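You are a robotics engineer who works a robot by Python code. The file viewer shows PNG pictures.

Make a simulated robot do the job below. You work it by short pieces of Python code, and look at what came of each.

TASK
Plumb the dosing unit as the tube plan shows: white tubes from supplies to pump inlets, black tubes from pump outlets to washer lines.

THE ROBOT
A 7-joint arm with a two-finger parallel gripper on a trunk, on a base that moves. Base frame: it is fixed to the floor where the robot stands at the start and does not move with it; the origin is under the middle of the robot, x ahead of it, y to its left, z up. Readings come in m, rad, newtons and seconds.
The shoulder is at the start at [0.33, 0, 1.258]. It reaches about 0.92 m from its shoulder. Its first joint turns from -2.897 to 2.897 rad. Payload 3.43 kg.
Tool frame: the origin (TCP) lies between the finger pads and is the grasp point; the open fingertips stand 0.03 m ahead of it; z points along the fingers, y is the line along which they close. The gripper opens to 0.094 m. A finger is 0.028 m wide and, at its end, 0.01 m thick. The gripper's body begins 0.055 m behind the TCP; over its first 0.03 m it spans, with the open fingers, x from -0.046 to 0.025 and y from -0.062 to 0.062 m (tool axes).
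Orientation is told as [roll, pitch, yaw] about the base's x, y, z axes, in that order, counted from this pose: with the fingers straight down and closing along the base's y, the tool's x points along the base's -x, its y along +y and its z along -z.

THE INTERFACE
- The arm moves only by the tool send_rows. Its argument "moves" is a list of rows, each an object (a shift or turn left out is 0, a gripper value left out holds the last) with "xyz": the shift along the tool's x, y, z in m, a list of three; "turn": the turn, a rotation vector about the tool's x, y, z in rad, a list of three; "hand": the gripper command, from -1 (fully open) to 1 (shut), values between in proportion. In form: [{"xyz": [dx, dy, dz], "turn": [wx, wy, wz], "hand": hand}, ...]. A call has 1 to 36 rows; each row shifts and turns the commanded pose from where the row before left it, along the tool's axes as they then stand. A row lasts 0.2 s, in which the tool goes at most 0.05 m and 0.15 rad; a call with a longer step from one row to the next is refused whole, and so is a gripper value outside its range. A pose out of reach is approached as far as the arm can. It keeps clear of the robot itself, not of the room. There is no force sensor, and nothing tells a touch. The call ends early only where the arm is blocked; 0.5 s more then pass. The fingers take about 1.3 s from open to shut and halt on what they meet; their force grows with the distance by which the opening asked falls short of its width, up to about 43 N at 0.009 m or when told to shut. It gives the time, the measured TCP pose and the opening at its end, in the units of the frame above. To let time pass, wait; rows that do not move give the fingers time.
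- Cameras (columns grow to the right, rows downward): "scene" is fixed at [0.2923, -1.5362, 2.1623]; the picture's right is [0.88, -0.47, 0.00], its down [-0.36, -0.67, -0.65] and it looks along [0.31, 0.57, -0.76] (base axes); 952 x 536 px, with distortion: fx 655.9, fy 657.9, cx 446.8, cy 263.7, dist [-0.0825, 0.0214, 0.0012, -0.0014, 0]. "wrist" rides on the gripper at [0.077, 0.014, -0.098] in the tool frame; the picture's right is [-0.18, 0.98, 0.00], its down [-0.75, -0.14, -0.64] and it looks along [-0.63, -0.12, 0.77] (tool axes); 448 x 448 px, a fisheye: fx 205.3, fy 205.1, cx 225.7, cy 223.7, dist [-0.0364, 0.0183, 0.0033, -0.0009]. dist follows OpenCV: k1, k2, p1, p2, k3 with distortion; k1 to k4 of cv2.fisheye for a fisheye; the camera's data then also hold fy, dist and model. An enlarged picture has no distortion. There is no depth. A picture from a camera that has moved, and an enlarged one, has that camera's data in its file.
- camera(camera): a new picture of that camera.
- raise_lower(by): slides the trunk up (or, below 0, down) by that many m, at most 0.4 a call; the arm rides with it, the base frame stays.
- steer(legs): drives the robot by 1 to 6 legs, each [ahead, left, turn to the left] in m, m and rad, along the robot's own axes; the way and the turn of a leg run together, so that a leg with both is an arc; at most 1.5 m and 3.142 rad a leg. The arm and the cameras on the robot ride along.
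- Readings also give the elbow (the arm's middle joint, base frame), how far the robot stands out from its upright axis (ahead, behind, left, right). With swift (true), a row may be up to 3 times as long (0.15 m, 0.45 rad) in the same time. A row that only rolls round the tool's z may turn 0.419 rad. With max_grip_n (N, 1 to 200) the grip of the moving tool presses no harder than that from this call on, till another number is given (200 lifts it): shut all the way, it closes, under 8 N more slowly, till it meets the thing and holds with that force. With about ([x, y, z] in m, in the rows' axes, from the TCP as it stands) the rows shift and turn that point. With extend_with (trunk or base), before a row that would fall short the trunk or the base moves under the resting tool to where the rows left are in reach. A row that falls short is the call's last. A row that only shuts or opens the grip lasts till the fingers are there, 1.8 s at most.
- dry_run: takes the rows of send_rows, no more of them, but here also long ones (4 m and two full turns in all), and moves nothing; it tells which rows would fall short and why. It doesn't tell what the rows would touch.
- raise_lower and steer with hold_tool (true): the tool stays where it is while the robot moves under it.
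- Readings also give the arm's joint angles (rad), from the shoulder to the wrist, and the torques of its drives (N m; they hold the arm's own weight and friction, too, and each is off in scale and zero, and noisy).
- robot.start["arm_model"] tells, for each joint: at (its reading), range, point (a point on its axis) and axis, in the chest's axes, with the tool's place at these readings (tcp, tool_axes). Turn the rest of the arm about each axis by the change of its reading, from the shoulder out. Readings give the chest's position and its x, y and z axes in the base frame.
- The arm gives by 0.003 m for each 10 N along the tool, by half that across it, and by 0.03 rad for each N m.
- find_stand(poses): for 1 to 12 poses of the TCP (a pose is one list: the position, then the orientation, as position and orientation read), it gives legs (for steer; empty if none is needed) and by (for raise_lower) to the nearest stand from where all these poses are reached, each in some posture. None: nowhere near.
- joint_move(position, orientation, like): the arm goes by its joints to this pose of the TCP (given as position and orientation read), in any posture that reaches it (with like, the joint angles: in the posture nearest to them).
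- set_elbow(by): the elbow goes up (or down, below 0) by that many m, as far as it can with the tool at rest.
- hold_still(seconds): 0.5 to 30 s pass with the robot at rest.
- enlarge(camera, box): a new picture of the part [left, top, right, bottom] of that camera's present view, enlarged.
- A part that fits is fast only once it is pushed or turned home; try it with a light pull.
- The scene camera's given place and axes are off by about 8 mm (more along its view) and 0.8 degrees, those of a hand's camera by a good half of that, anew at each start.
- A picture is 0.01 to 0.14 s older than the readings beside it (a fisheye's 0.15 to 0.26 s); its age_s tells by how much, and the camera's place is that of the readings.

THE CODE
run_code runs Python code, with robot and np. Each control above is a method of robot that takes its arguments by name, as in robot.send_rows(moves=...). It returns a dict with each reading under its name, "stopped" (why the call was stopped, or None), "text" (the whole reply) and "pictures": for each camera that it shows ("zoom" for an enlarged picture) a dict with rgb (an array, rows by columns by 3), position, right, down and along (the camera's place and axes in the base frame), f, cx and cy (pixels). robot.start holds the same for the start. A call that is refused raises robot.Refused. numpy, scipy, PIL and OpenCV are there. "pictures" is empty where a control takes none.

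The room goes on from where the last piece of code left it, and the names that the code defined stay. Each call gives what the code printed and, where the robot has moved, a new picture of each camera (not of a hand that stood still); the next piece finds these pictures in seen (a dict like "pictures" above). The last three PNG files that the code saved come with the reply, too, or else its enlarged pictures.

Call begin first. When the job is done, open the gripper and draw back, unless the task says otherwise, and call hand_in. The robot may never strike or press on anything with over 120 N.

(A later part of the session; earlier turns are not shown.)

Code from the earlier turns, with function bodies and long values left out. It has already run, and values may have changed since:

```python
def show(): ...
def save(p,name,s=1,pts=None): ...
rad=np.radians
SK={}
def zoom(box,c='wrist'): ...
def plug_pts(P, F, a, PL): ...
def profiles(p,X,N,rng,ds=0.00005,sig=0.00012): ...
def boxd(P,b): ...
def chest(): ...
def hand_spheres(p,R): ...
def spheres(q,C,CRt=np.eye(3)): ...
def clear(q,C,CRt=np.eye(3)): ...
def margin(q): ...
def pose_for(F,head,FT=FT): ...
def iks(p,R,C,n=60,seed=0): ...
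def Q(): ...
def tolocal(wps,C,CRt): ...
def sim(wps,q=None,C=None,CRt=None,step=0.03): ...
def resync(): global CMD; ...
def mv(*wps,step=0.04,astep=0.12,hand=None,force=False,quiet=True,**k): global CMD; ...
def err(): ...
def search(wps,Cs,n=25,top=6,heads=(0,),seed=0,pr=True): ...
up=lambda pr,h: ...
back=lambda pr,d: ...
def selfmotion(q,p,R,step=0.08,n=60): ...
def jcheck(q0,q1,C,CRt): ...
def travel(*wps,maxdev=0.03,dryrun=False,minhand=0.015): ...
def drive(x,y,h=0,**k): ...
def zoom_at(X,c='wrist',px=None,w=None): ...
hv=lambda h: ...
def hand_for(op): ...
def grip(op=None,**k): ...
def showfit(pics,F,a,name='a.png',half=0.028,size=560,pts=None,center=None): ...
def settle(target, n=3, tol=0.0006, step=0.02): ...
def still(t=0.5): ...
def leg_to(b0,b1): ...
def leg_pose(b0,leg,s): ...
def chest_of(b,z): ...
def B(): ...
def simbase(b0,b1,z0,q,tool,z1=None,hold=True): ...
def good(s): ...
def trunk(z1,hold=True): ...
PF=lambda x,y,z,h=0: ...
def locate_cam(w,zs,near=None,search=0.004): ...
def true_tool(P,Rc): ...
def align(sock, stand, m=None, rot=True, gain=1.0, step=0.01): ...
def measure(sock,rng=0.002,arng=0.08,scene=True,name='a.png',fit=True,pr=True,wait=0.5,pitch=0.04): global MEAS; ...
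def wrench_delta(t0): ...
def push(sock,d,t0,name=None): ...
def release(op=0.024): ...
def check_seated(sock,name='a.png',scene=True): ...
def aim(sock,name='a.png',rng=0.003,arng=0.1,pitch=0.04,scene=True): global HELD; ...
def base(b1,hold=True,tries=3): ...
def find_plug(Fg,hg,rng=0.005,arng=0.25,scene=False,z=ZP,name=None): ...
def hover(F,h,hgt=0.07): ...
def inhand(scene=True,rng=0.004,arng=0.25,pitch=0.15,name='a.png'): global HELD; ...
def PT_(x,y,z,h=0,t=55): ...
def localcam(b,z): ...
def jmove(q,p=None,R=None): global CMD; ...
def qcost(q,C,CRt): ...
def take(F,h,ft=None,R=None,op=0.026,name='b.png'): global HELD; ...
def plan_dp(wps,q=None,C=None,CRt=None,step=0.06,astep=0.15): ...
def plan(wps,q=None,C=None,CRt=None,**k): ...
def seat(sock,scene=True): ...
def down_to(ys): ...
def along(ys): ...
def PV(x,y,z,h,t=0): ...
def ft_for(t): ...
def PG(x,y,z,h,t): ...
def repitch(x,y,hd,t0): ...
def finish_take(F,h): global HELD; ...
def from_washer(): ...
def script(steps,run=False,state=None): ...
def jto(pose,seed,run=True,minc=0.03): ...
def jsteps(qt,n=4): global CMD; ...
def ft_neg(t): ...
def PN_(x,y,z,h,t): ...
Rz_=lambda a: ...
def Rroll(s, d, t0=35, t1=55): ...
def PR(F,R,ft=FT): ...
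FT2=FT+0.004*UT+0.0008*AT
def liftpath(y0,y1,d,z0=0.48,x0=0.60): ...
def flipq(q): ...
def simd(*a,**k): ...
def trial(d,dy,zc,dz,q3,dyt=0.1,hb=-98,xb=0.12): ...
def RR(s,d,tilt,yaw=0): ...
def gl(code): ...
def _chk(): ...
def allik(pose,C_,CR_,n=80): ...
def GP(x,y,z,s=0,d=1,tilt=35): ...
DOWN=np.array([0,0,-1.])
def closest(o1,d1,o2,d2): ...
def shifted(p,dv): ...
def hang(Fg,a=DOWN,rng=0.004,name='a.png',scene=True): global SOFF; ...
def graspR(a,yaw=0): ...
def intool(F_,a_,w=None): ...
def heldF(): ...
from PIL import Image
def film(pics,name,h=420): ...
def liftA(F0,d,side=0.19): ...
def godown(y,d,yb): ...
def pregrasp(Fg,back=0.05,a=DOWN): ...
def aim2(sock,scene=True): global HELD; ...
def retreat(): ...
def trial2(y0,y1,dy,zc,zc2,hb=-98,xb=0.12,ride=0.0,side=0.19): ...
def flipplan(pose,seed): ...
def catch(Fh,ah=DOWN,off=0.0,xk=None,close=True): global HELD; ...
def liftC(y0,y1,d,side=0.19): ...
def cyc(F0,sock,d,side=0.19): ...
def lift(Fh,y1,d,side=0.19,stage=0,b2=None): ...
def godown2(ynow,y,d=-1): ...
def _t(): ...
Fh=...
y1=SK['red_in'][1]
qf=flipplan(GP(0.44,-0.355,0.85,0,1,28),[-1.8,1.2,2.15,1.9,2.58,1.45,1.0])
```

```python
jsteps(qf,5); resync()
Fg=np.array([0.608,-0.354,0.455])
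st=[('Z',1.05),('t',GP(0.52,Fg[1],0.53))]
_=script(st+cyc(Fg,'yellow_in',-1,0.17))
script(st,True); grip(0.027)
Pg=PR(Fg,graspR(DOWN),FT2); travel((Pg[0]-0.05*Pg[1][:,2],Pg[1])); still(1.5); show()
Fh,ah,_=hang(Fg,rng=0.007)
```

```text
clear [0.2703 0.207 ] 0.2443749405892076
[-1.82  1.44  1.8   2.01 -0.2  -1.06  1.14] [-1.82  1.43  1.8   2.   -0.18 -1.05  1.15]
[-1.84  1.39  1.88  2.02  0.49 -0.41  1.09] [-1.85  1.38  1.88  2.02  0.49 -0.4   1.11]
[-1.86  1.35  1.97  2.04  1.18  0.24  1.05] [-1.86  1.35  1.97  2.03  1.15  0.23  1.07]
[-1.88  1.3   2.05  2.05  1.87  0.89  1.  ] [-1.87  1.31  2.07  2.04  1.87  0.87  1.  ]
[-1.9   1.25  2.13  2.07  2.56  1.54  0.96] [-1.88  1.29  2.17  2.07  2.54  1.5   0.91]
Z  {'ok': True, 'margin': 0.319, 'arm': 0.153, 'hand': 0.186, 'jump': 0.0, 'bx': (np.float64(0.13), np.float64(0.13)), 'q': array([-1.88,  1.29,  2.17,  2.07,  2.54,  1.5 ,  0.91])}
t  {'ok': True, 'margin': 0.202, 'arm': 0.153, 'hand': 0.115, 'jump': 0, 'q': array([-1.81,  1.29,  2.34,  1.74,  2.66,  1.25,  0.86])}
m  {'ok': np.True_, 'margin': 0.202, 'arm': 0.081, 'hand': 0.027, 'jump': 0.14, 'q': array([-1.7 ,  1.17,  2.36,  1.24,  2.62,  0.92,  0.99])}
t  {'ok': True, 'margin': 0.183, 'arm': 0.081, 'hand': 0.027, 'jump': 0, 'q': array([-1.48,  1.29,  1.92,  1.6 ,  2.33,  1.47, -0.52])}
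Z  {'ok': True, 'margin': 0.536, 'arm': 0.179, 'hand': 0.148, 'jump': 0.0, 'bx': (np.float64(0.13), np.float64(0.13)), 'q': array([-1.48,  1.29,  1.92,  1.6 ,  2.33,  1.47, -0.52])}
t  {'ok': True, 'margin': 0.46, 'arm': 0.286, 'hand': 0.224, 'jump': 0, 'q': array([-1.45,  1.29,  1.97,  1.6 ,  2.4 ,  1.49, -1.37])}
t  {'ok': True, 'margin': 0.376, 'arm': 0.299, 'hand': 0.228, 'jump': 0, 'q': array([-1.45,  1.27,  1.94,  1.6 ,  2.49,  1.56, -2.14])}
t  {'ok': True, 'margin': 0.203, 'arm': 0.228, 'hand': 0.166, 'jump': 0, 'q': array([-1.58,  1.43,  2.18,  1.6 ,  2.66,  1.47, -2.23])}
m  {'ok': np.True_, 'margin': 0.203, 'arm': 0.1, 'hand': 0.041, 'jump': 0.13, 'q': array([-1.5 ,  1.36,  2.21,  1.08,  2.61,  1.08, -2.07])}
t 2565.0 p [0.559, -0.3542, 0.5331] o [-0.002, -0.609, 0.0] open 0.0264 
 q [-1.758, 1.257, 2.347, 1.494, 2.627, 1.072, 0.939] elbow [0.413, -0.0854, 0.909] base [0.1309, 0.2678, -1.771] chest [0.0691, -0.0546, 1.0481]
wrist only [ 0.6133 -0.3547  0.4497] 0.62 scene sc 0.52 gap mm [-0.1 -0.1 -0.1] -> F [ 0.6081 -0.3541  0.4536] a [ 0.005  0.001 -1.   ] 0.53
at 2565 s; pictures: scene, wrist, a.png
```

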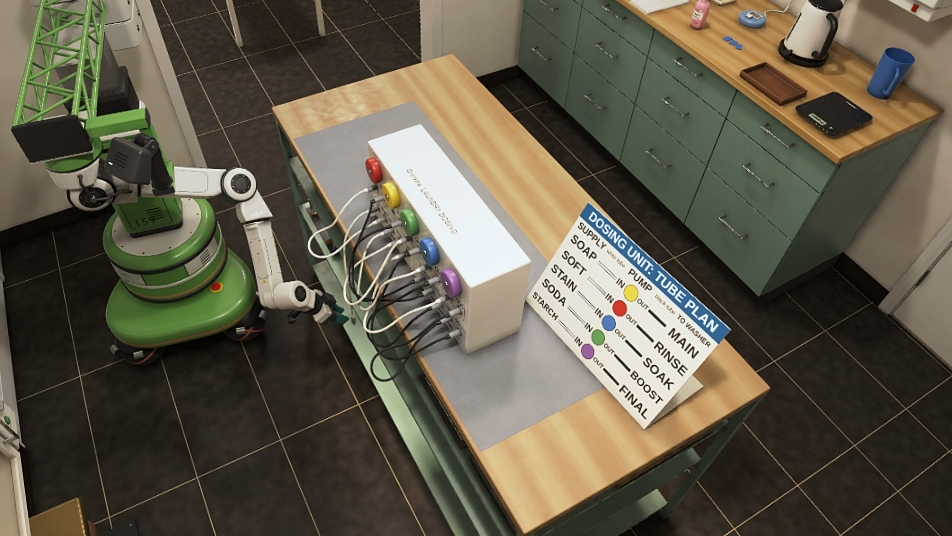

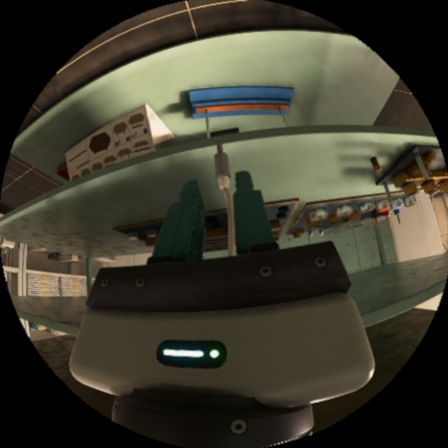

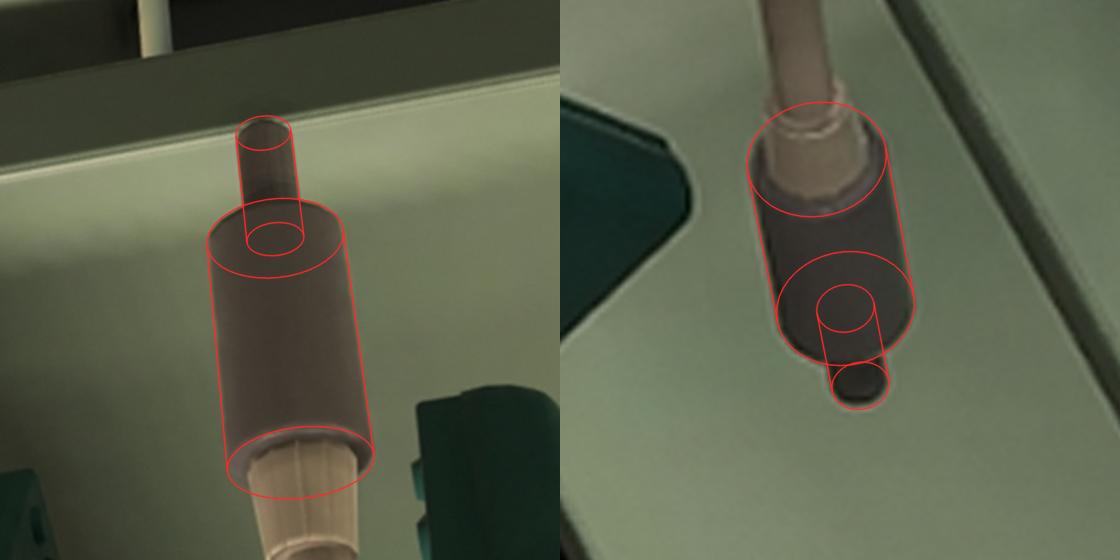

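```python
catch(Fh)
y1=SK['yellow_in'][1]
lift(Fh,y1,-1,0.17); show()
```

```text
in tool [ 3.9  0.1 42.7] [ 0.579 -0.002  0.816] 0.74 world [ 0.6081 -0.354   0.4536]
in tool [ 7.2  0.4 41.8] [ 0.577 -0.005  0.817] 0.72 world [ 0.6081 -0.3533  0.4551]
in tool [ 5.7 -0.5 42.2] [ 0.575 -0.005  0.818] 0.73 world [ 0.6081 -0.3528  0.4536]
opening 0.012
t 2591.6 p [0.5619, -0.4631, 1.0453] o [0.001, 0.956, 3.14] open 0.0122 
 q [-1.574, 1.405, 2.162, 1.592, 2.676, 1.473, -2.22] elbow [0.417, -0.1548, 1.3101] base [0.1309, 0.2678, -1.771] chest [0.0679, -0.0535, 1.3899]
at 2592 s; pictures: scene, wrist, b.png, a.png
```

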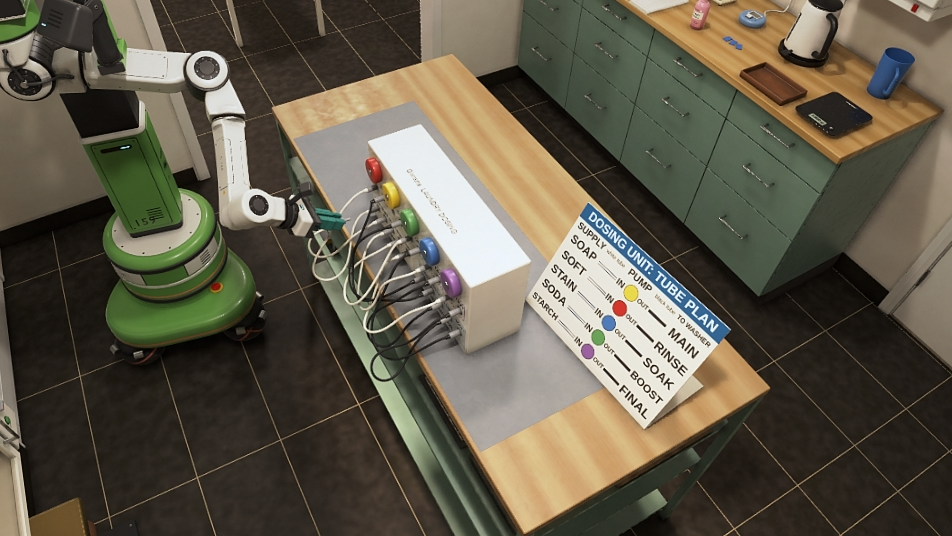

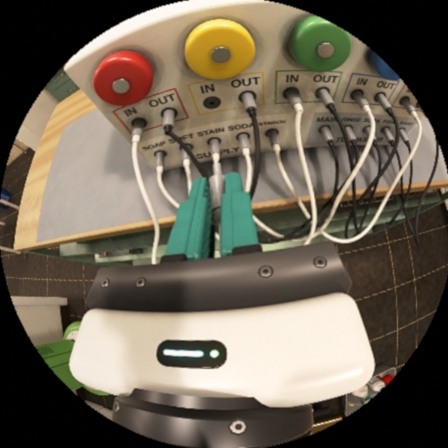

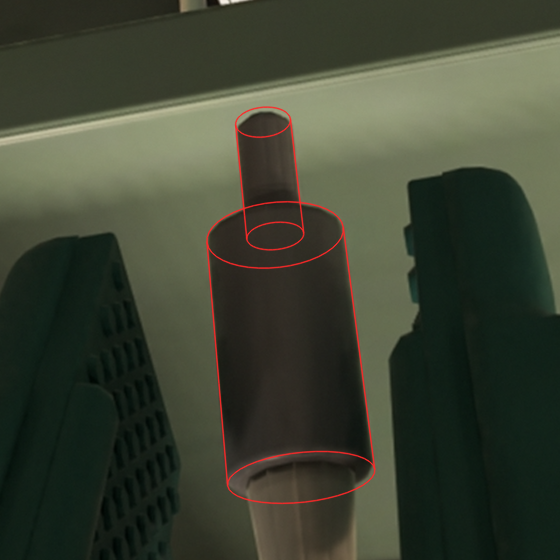

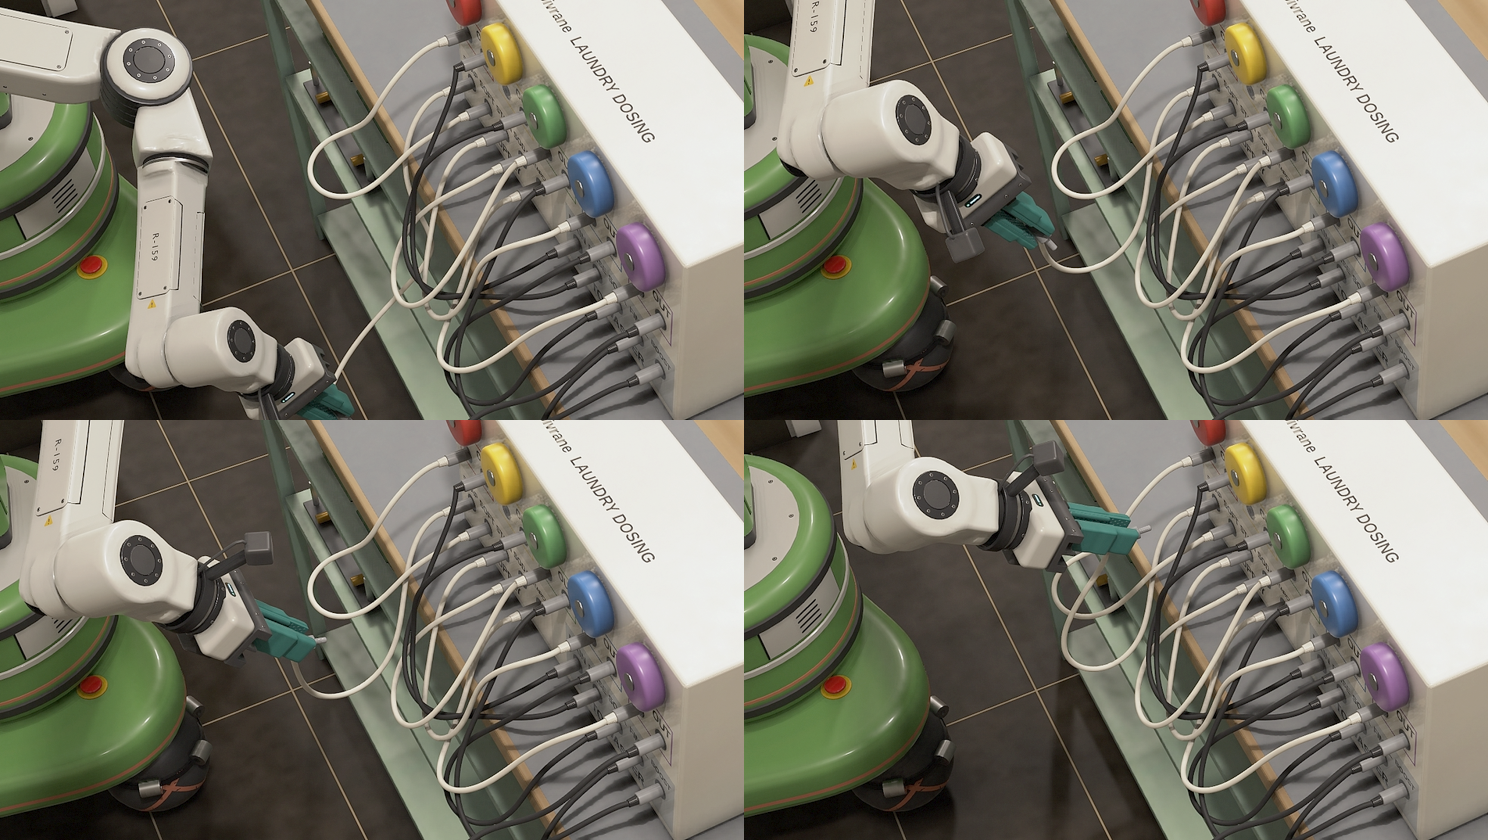

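```python
aim2('yellow_in')
```

```text
rings 9 0.52 corr [-1.2  0.9  0.3] | tip-sock [-28.89  -3.18   1.21] axis [ 1.     0.003 -0.026] sc 0.5 | held [ 6.4  0.2 41.5] [ 0.557 -0.007  0.831]
rings 7 0.27 corr [-1.7  0.4  0.8] | tip-sock [-17.43   1.54  -0.1 ] axis [1.    0.002 0.002] sc 0.49 | held [ 6.3  0.2 41.6] [ 0.558 -0.005  0.83 ]
rings 7 0.23 corr [-0.4  0.9 -0.3] | tip-sock [-11.7   -0.04  -1.16] axis [ 1.    -0.002  0.014] sc 0.5 | held [ 6.3  0.1 42. ] [ 0.568 -0.001  0.823]
rings 6 0.29 corr [-0.9 -0.7 -0.4] | tip-sock [-6.7   0.67 -0.6 ] axis [1.    0.003 0.006] sc 0.52 | held [ 6.4  0.1 41.9] [ 0.572 -0.006  0.821]
HELD [ 6.4  0.2 41.8] [ 0.563 -0.005  0.826] corner behind front mm 4.2
at 2598 s; pictures: scene, wrist, a.png
```

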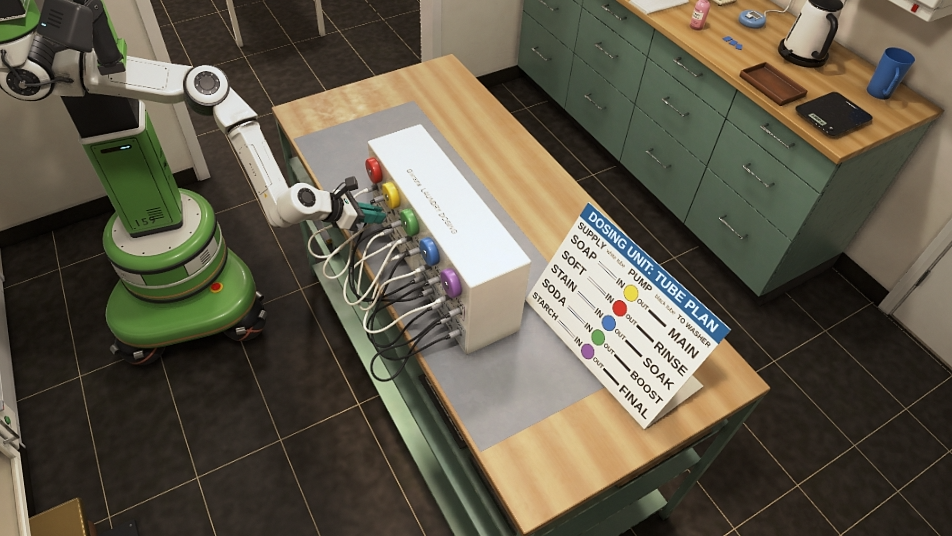

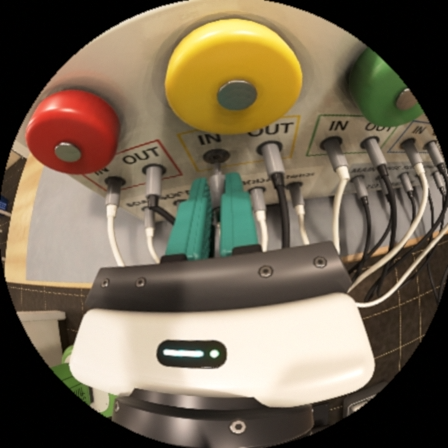

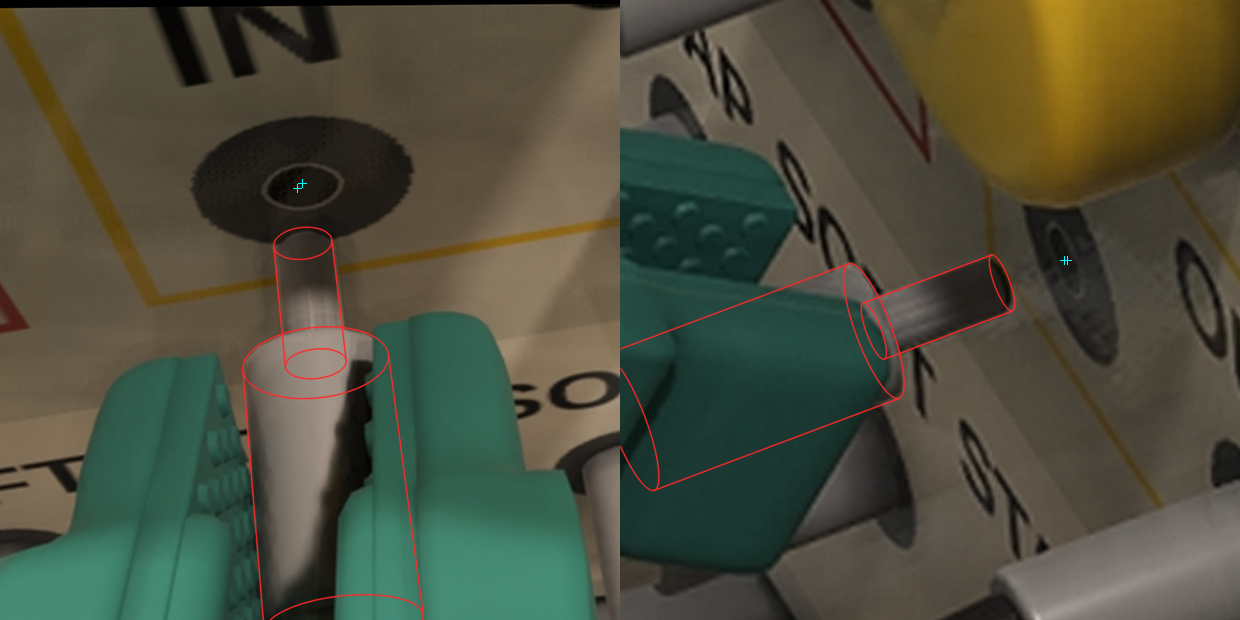

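```python
seat('yellow_in')
travel(GP(0.60,-0.462,1.06,1,-1,50),GP(0.52,-0.462,1.05,1,-1,48)); still(1); show()
save(zoom([295,170,485,395],'scene'),'a.png',2)
```

```text
aimed [-1.77 -0.21  0.42] [ 1.     0.002 -0.011] 0
-0.0/1N 0.6/3N 1.5/5N 3.5/7N 6.7/5N 8.5/11N 9.2/14N 9.8/16N 13.6/14N 13.8/16N 13.8/3N 13.8/-2N
depth 13.8, after pull 13.8 OK side [ 0.  -0.4]
yellow_in rings 6 body front - socket, mm [0.12 0.11 0.02] axis [ 1.    -0.006 -0.008] 0.54
t 2621.2 p [0.4851, -0.4617, 1.074] o [-0.002, 0.837, 3.143] open 0.0235 
 q [-1.595, 1.428, 2.053, 1.848, 2.552, 1.655, -2.238] elbow [0.4195, -0.15, 1.3164] base [0.1309, 0.2678, -1.771] chest [0.0687, -0.0539, 1.3867]
at 2621 s; pictures: scene, wrist, b.png, a.png
```

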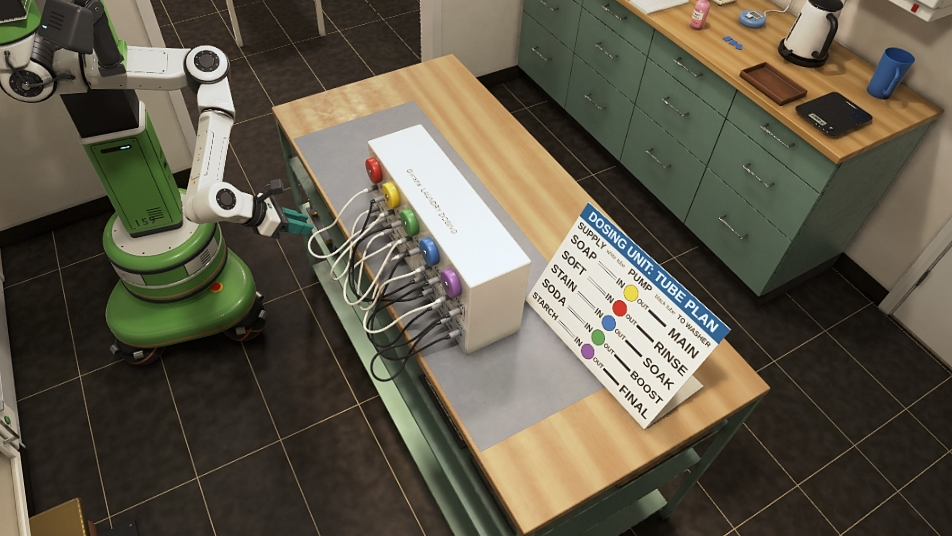

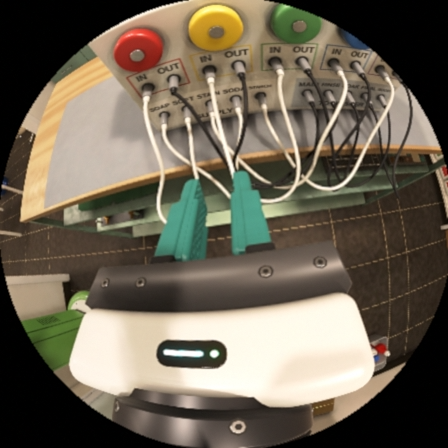

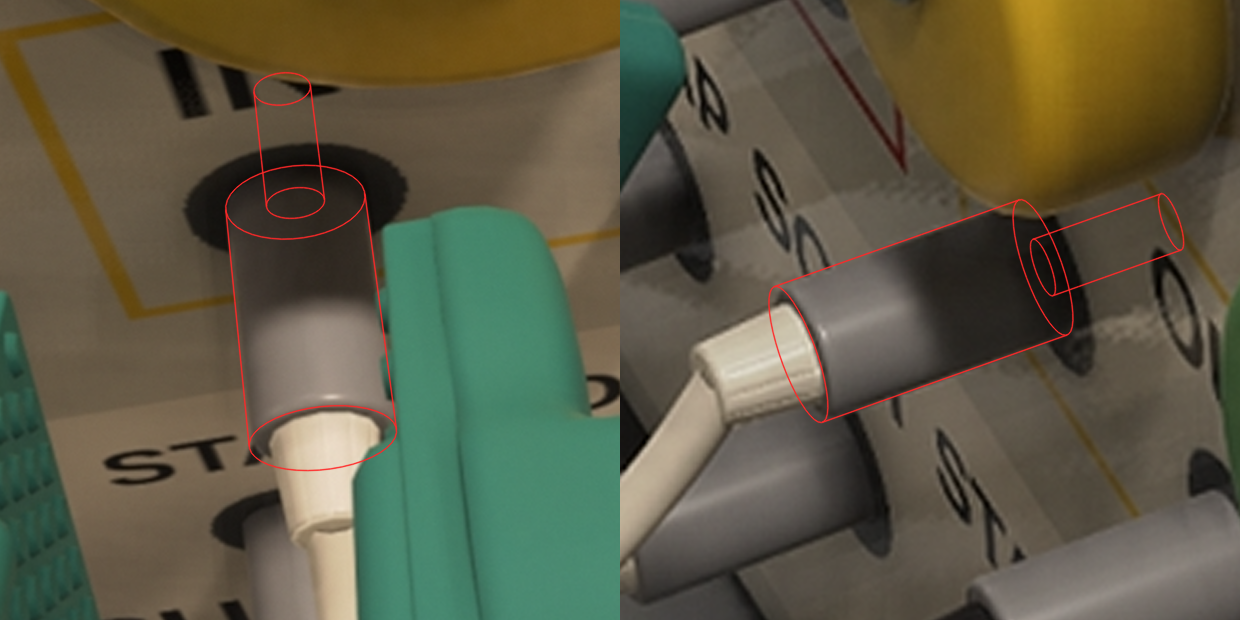

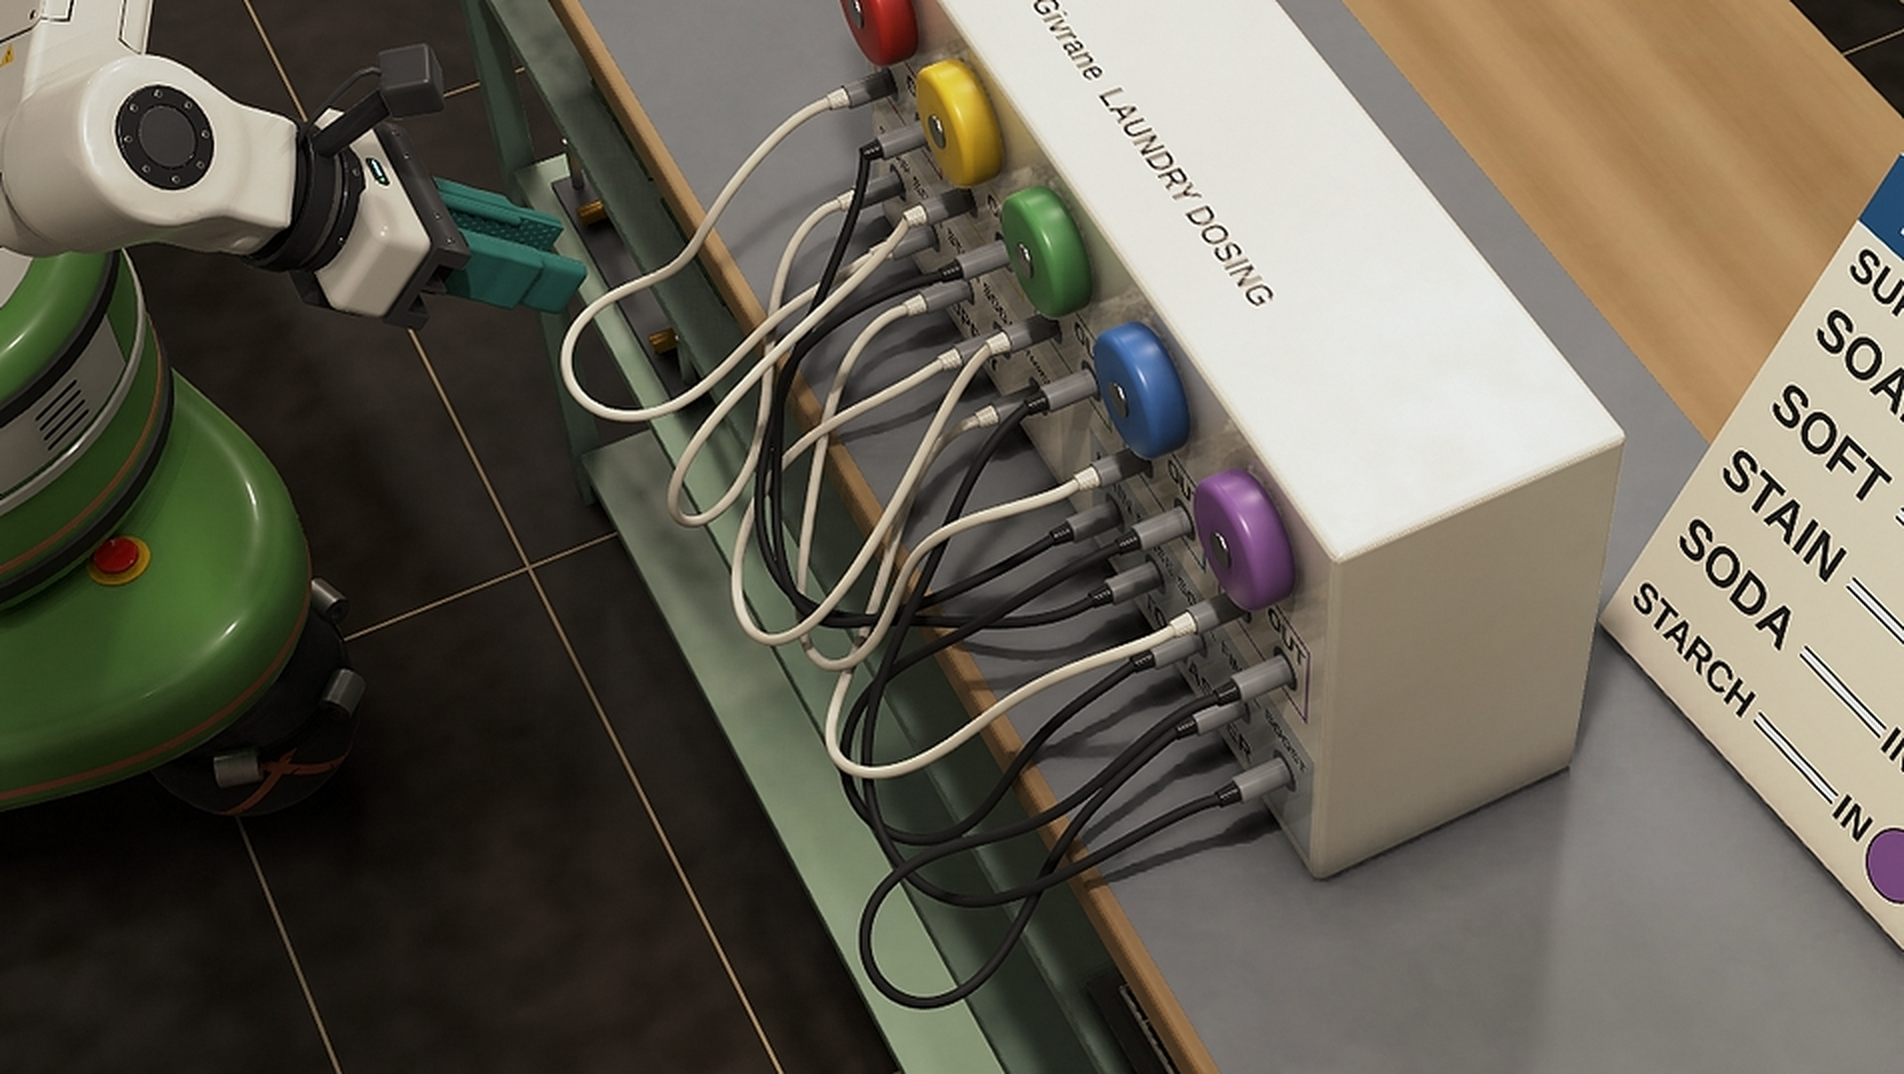

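```python
from PIL import ImageDraw
def sheet(names,cam,fname):
    tiles=[]
    for k in names:
        X=np.array(SK[k]); 
        p=zoom_at(X-[0.015,0,0],cam,w=0.12) if cam=='scene' else zoom_at(X-[0.015,0,0],cam,px=76)
        showfit([p],X,np.array([1.,0,0]),'t.png',half=0.03,size=370,center=X-[0.014,0,0])
        im=Image.open('t.png').convert('RGB'); im=Image.fromarray((255*(np.array(im)/255.)**0.75).astype('uint8')); ImageDraw.Draw(im).text((4,4),k,fill=(255,255,0)); tiles.append(np.array(im))
    rows=[np.hstack(tiles[i:i+5]) for i in range(0,len(tiles),5)]
    Image.fromarray(np.vstack(rows)).save(fname)
low=['SOAP','SOFT','STAIN','SODA','STARCH','MAIN','RINSE','SOAK','FINAL','BOOST']
upp=[c+s for s in('_in','_out') for c in('red','yellow','green','blue','purple')]
sheet(low,'scene','a.png'); sheet(upp,'scene','b.png')
save(zoom([515,195,745,435],'scene'),'c.png',1)
```

```text
at 2621 s; pictures: t.png, b.png, c.png
```

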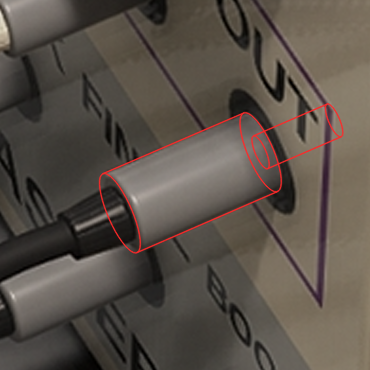

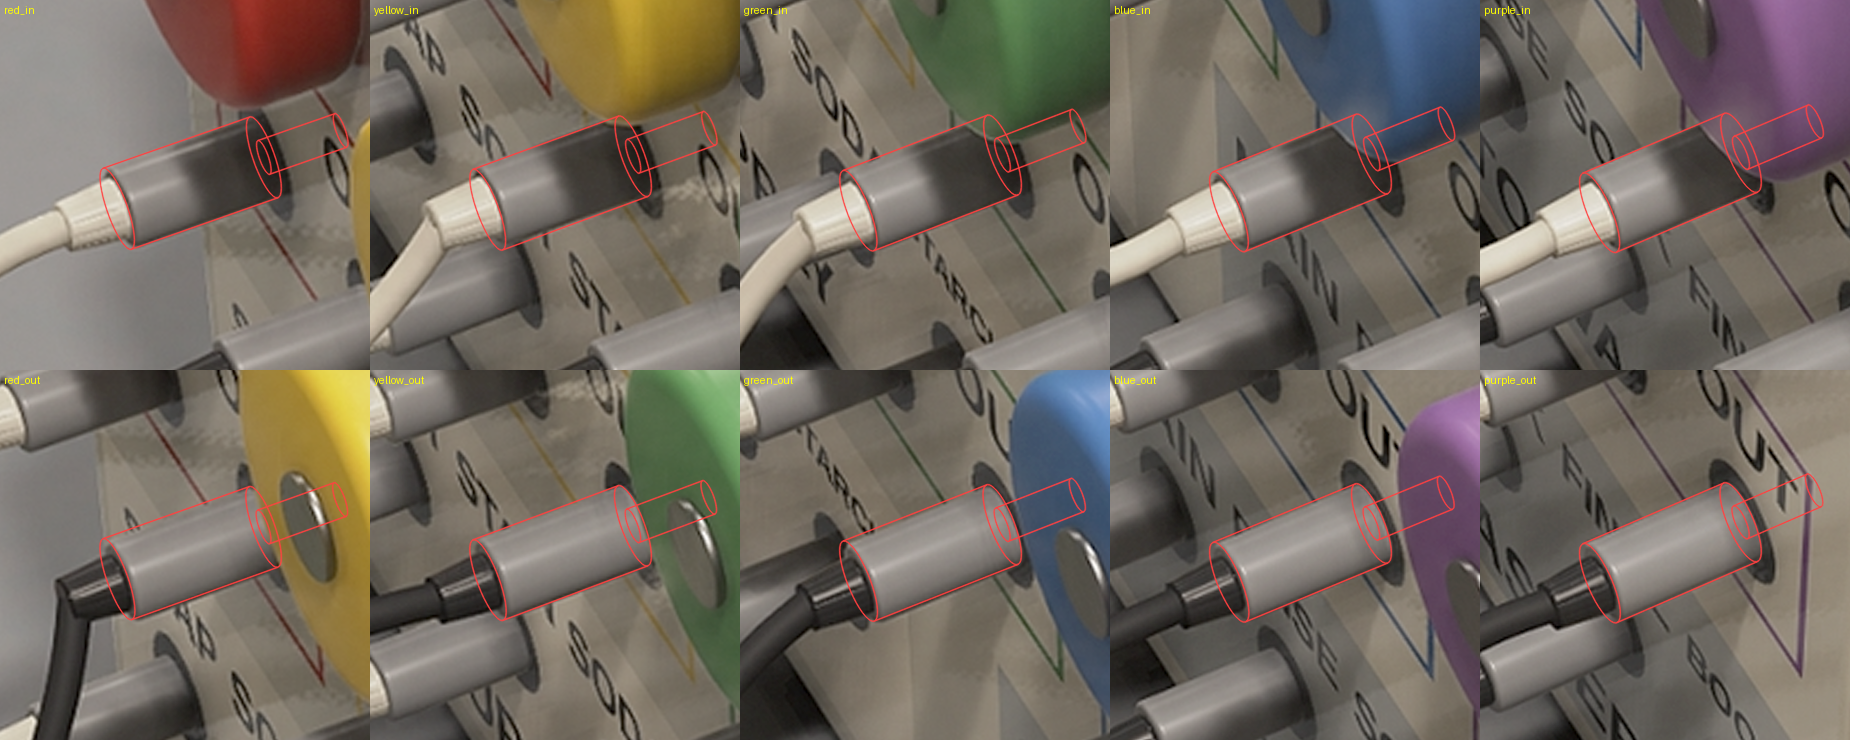

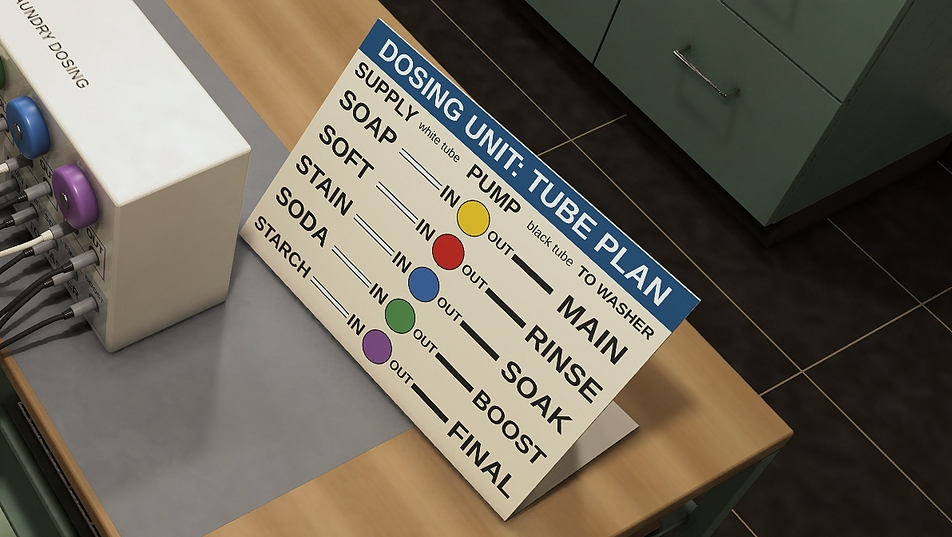

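```python
Image.open('a.png').save('d.png')
s_now=robot.camera(camera='scene')['pictures']['scene']['rgb']; s_0=robot.start['pictures']['scene']['rgb']
Image.fromarray(np.vstack([s_0,s_now])).save('e.png')
```

```text
at 2621 s; pictures: d.png, e.png
```

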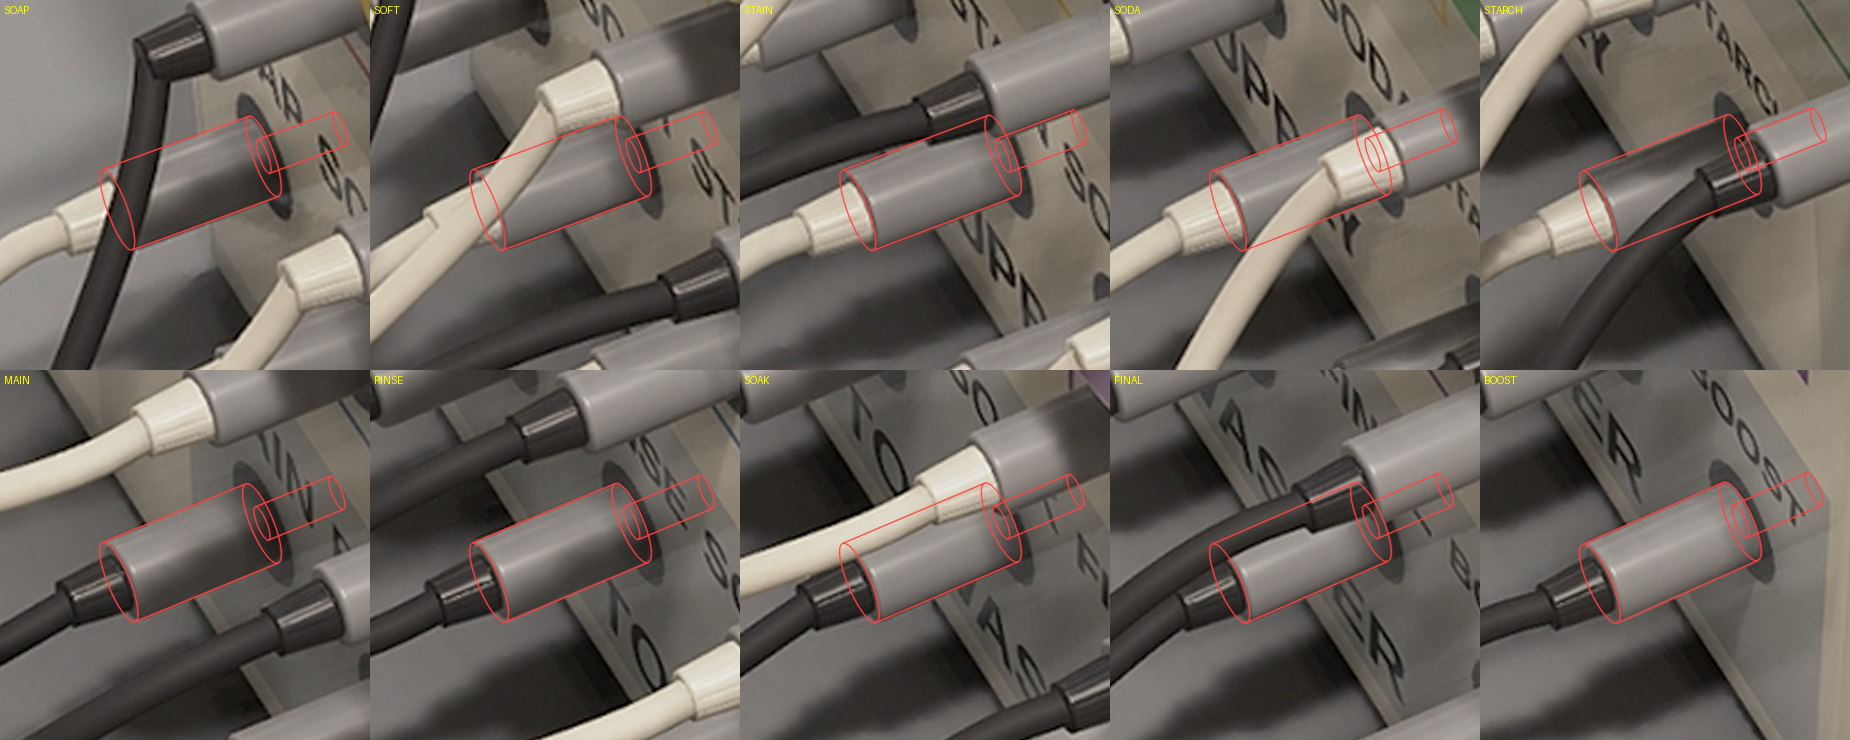

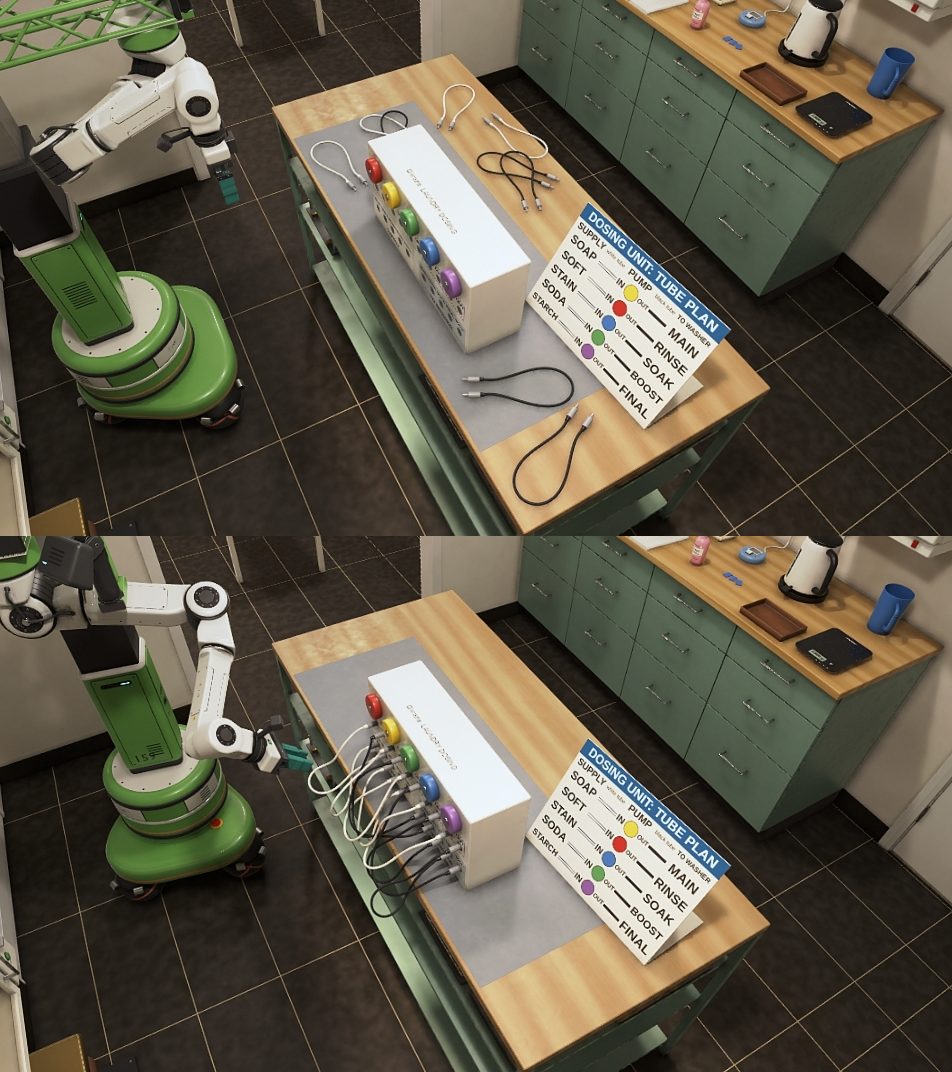

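```python
travel(GP(0.44,-0.45,1.04,1,-1,38))
script([('r',[0.03,0.33,rad(-101)])],True)
robot.send_rows(moves=[{'hand':-1}]); still(3); show()
save(zoom([295,170,485,395],'scene'),'a.png',2)
```

```text
t 2628.3 p [0.3156, -0.3843, 1.0691] o [0.002, 0.66, -3.128] open 0.0939 
 q [-1.607, 1.412, 1.995, 2.032, 2.407, 1.719, -2.316] elbow [0.3223, -0.0808, 1.3087] base [0.0281, 0.3303, -1.756] chest [-0.0317, 0.0069, 1.3838]
at 2628 s; pictures: scene, wrist, a.png
```

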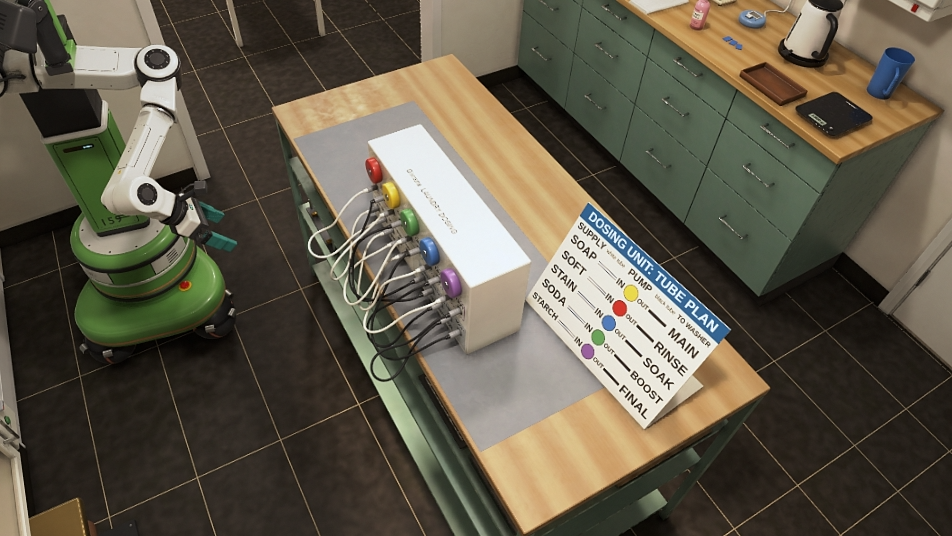

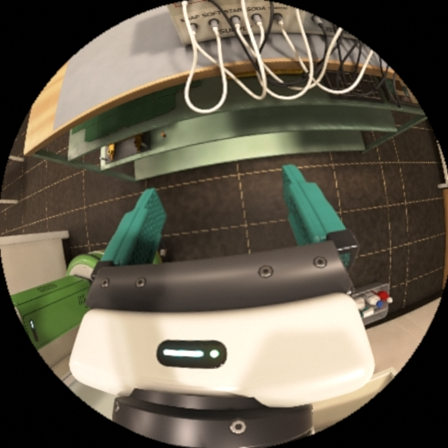

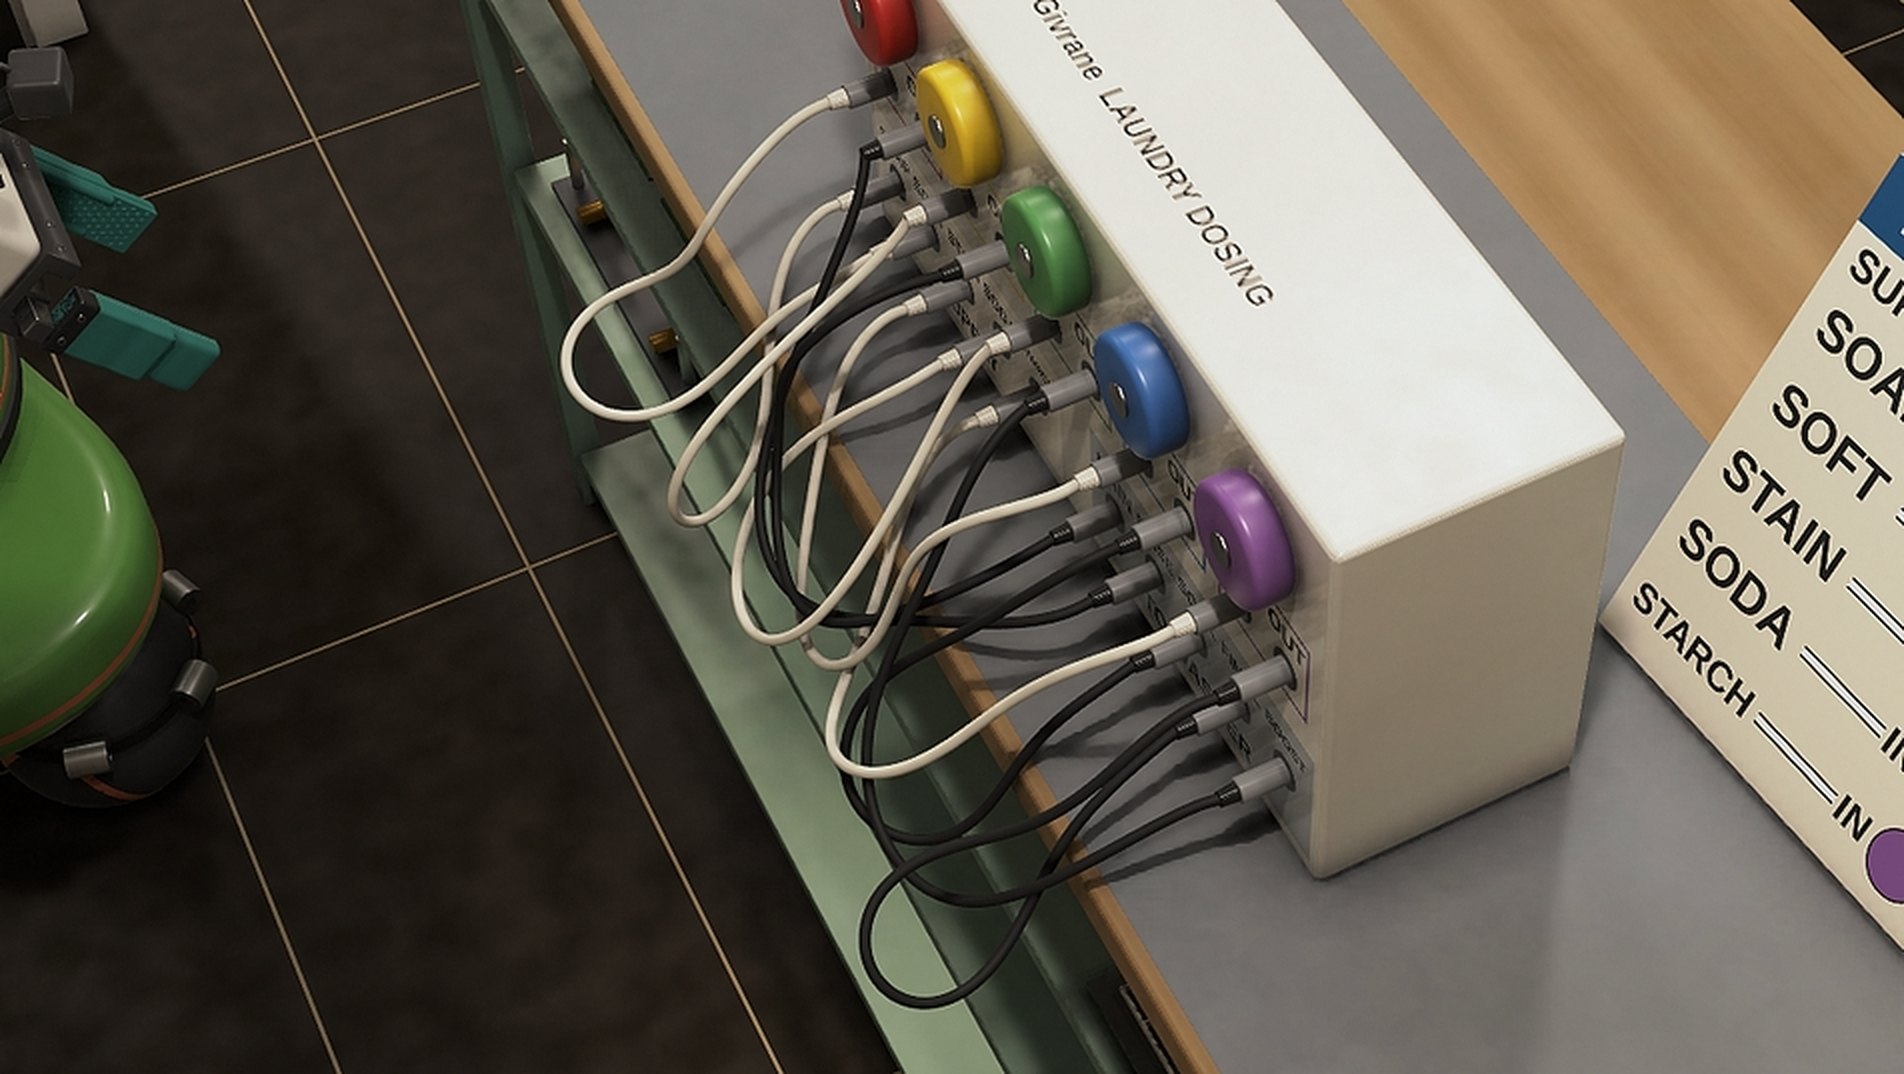

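Request:
hand_in()

```text
Handed in.
```

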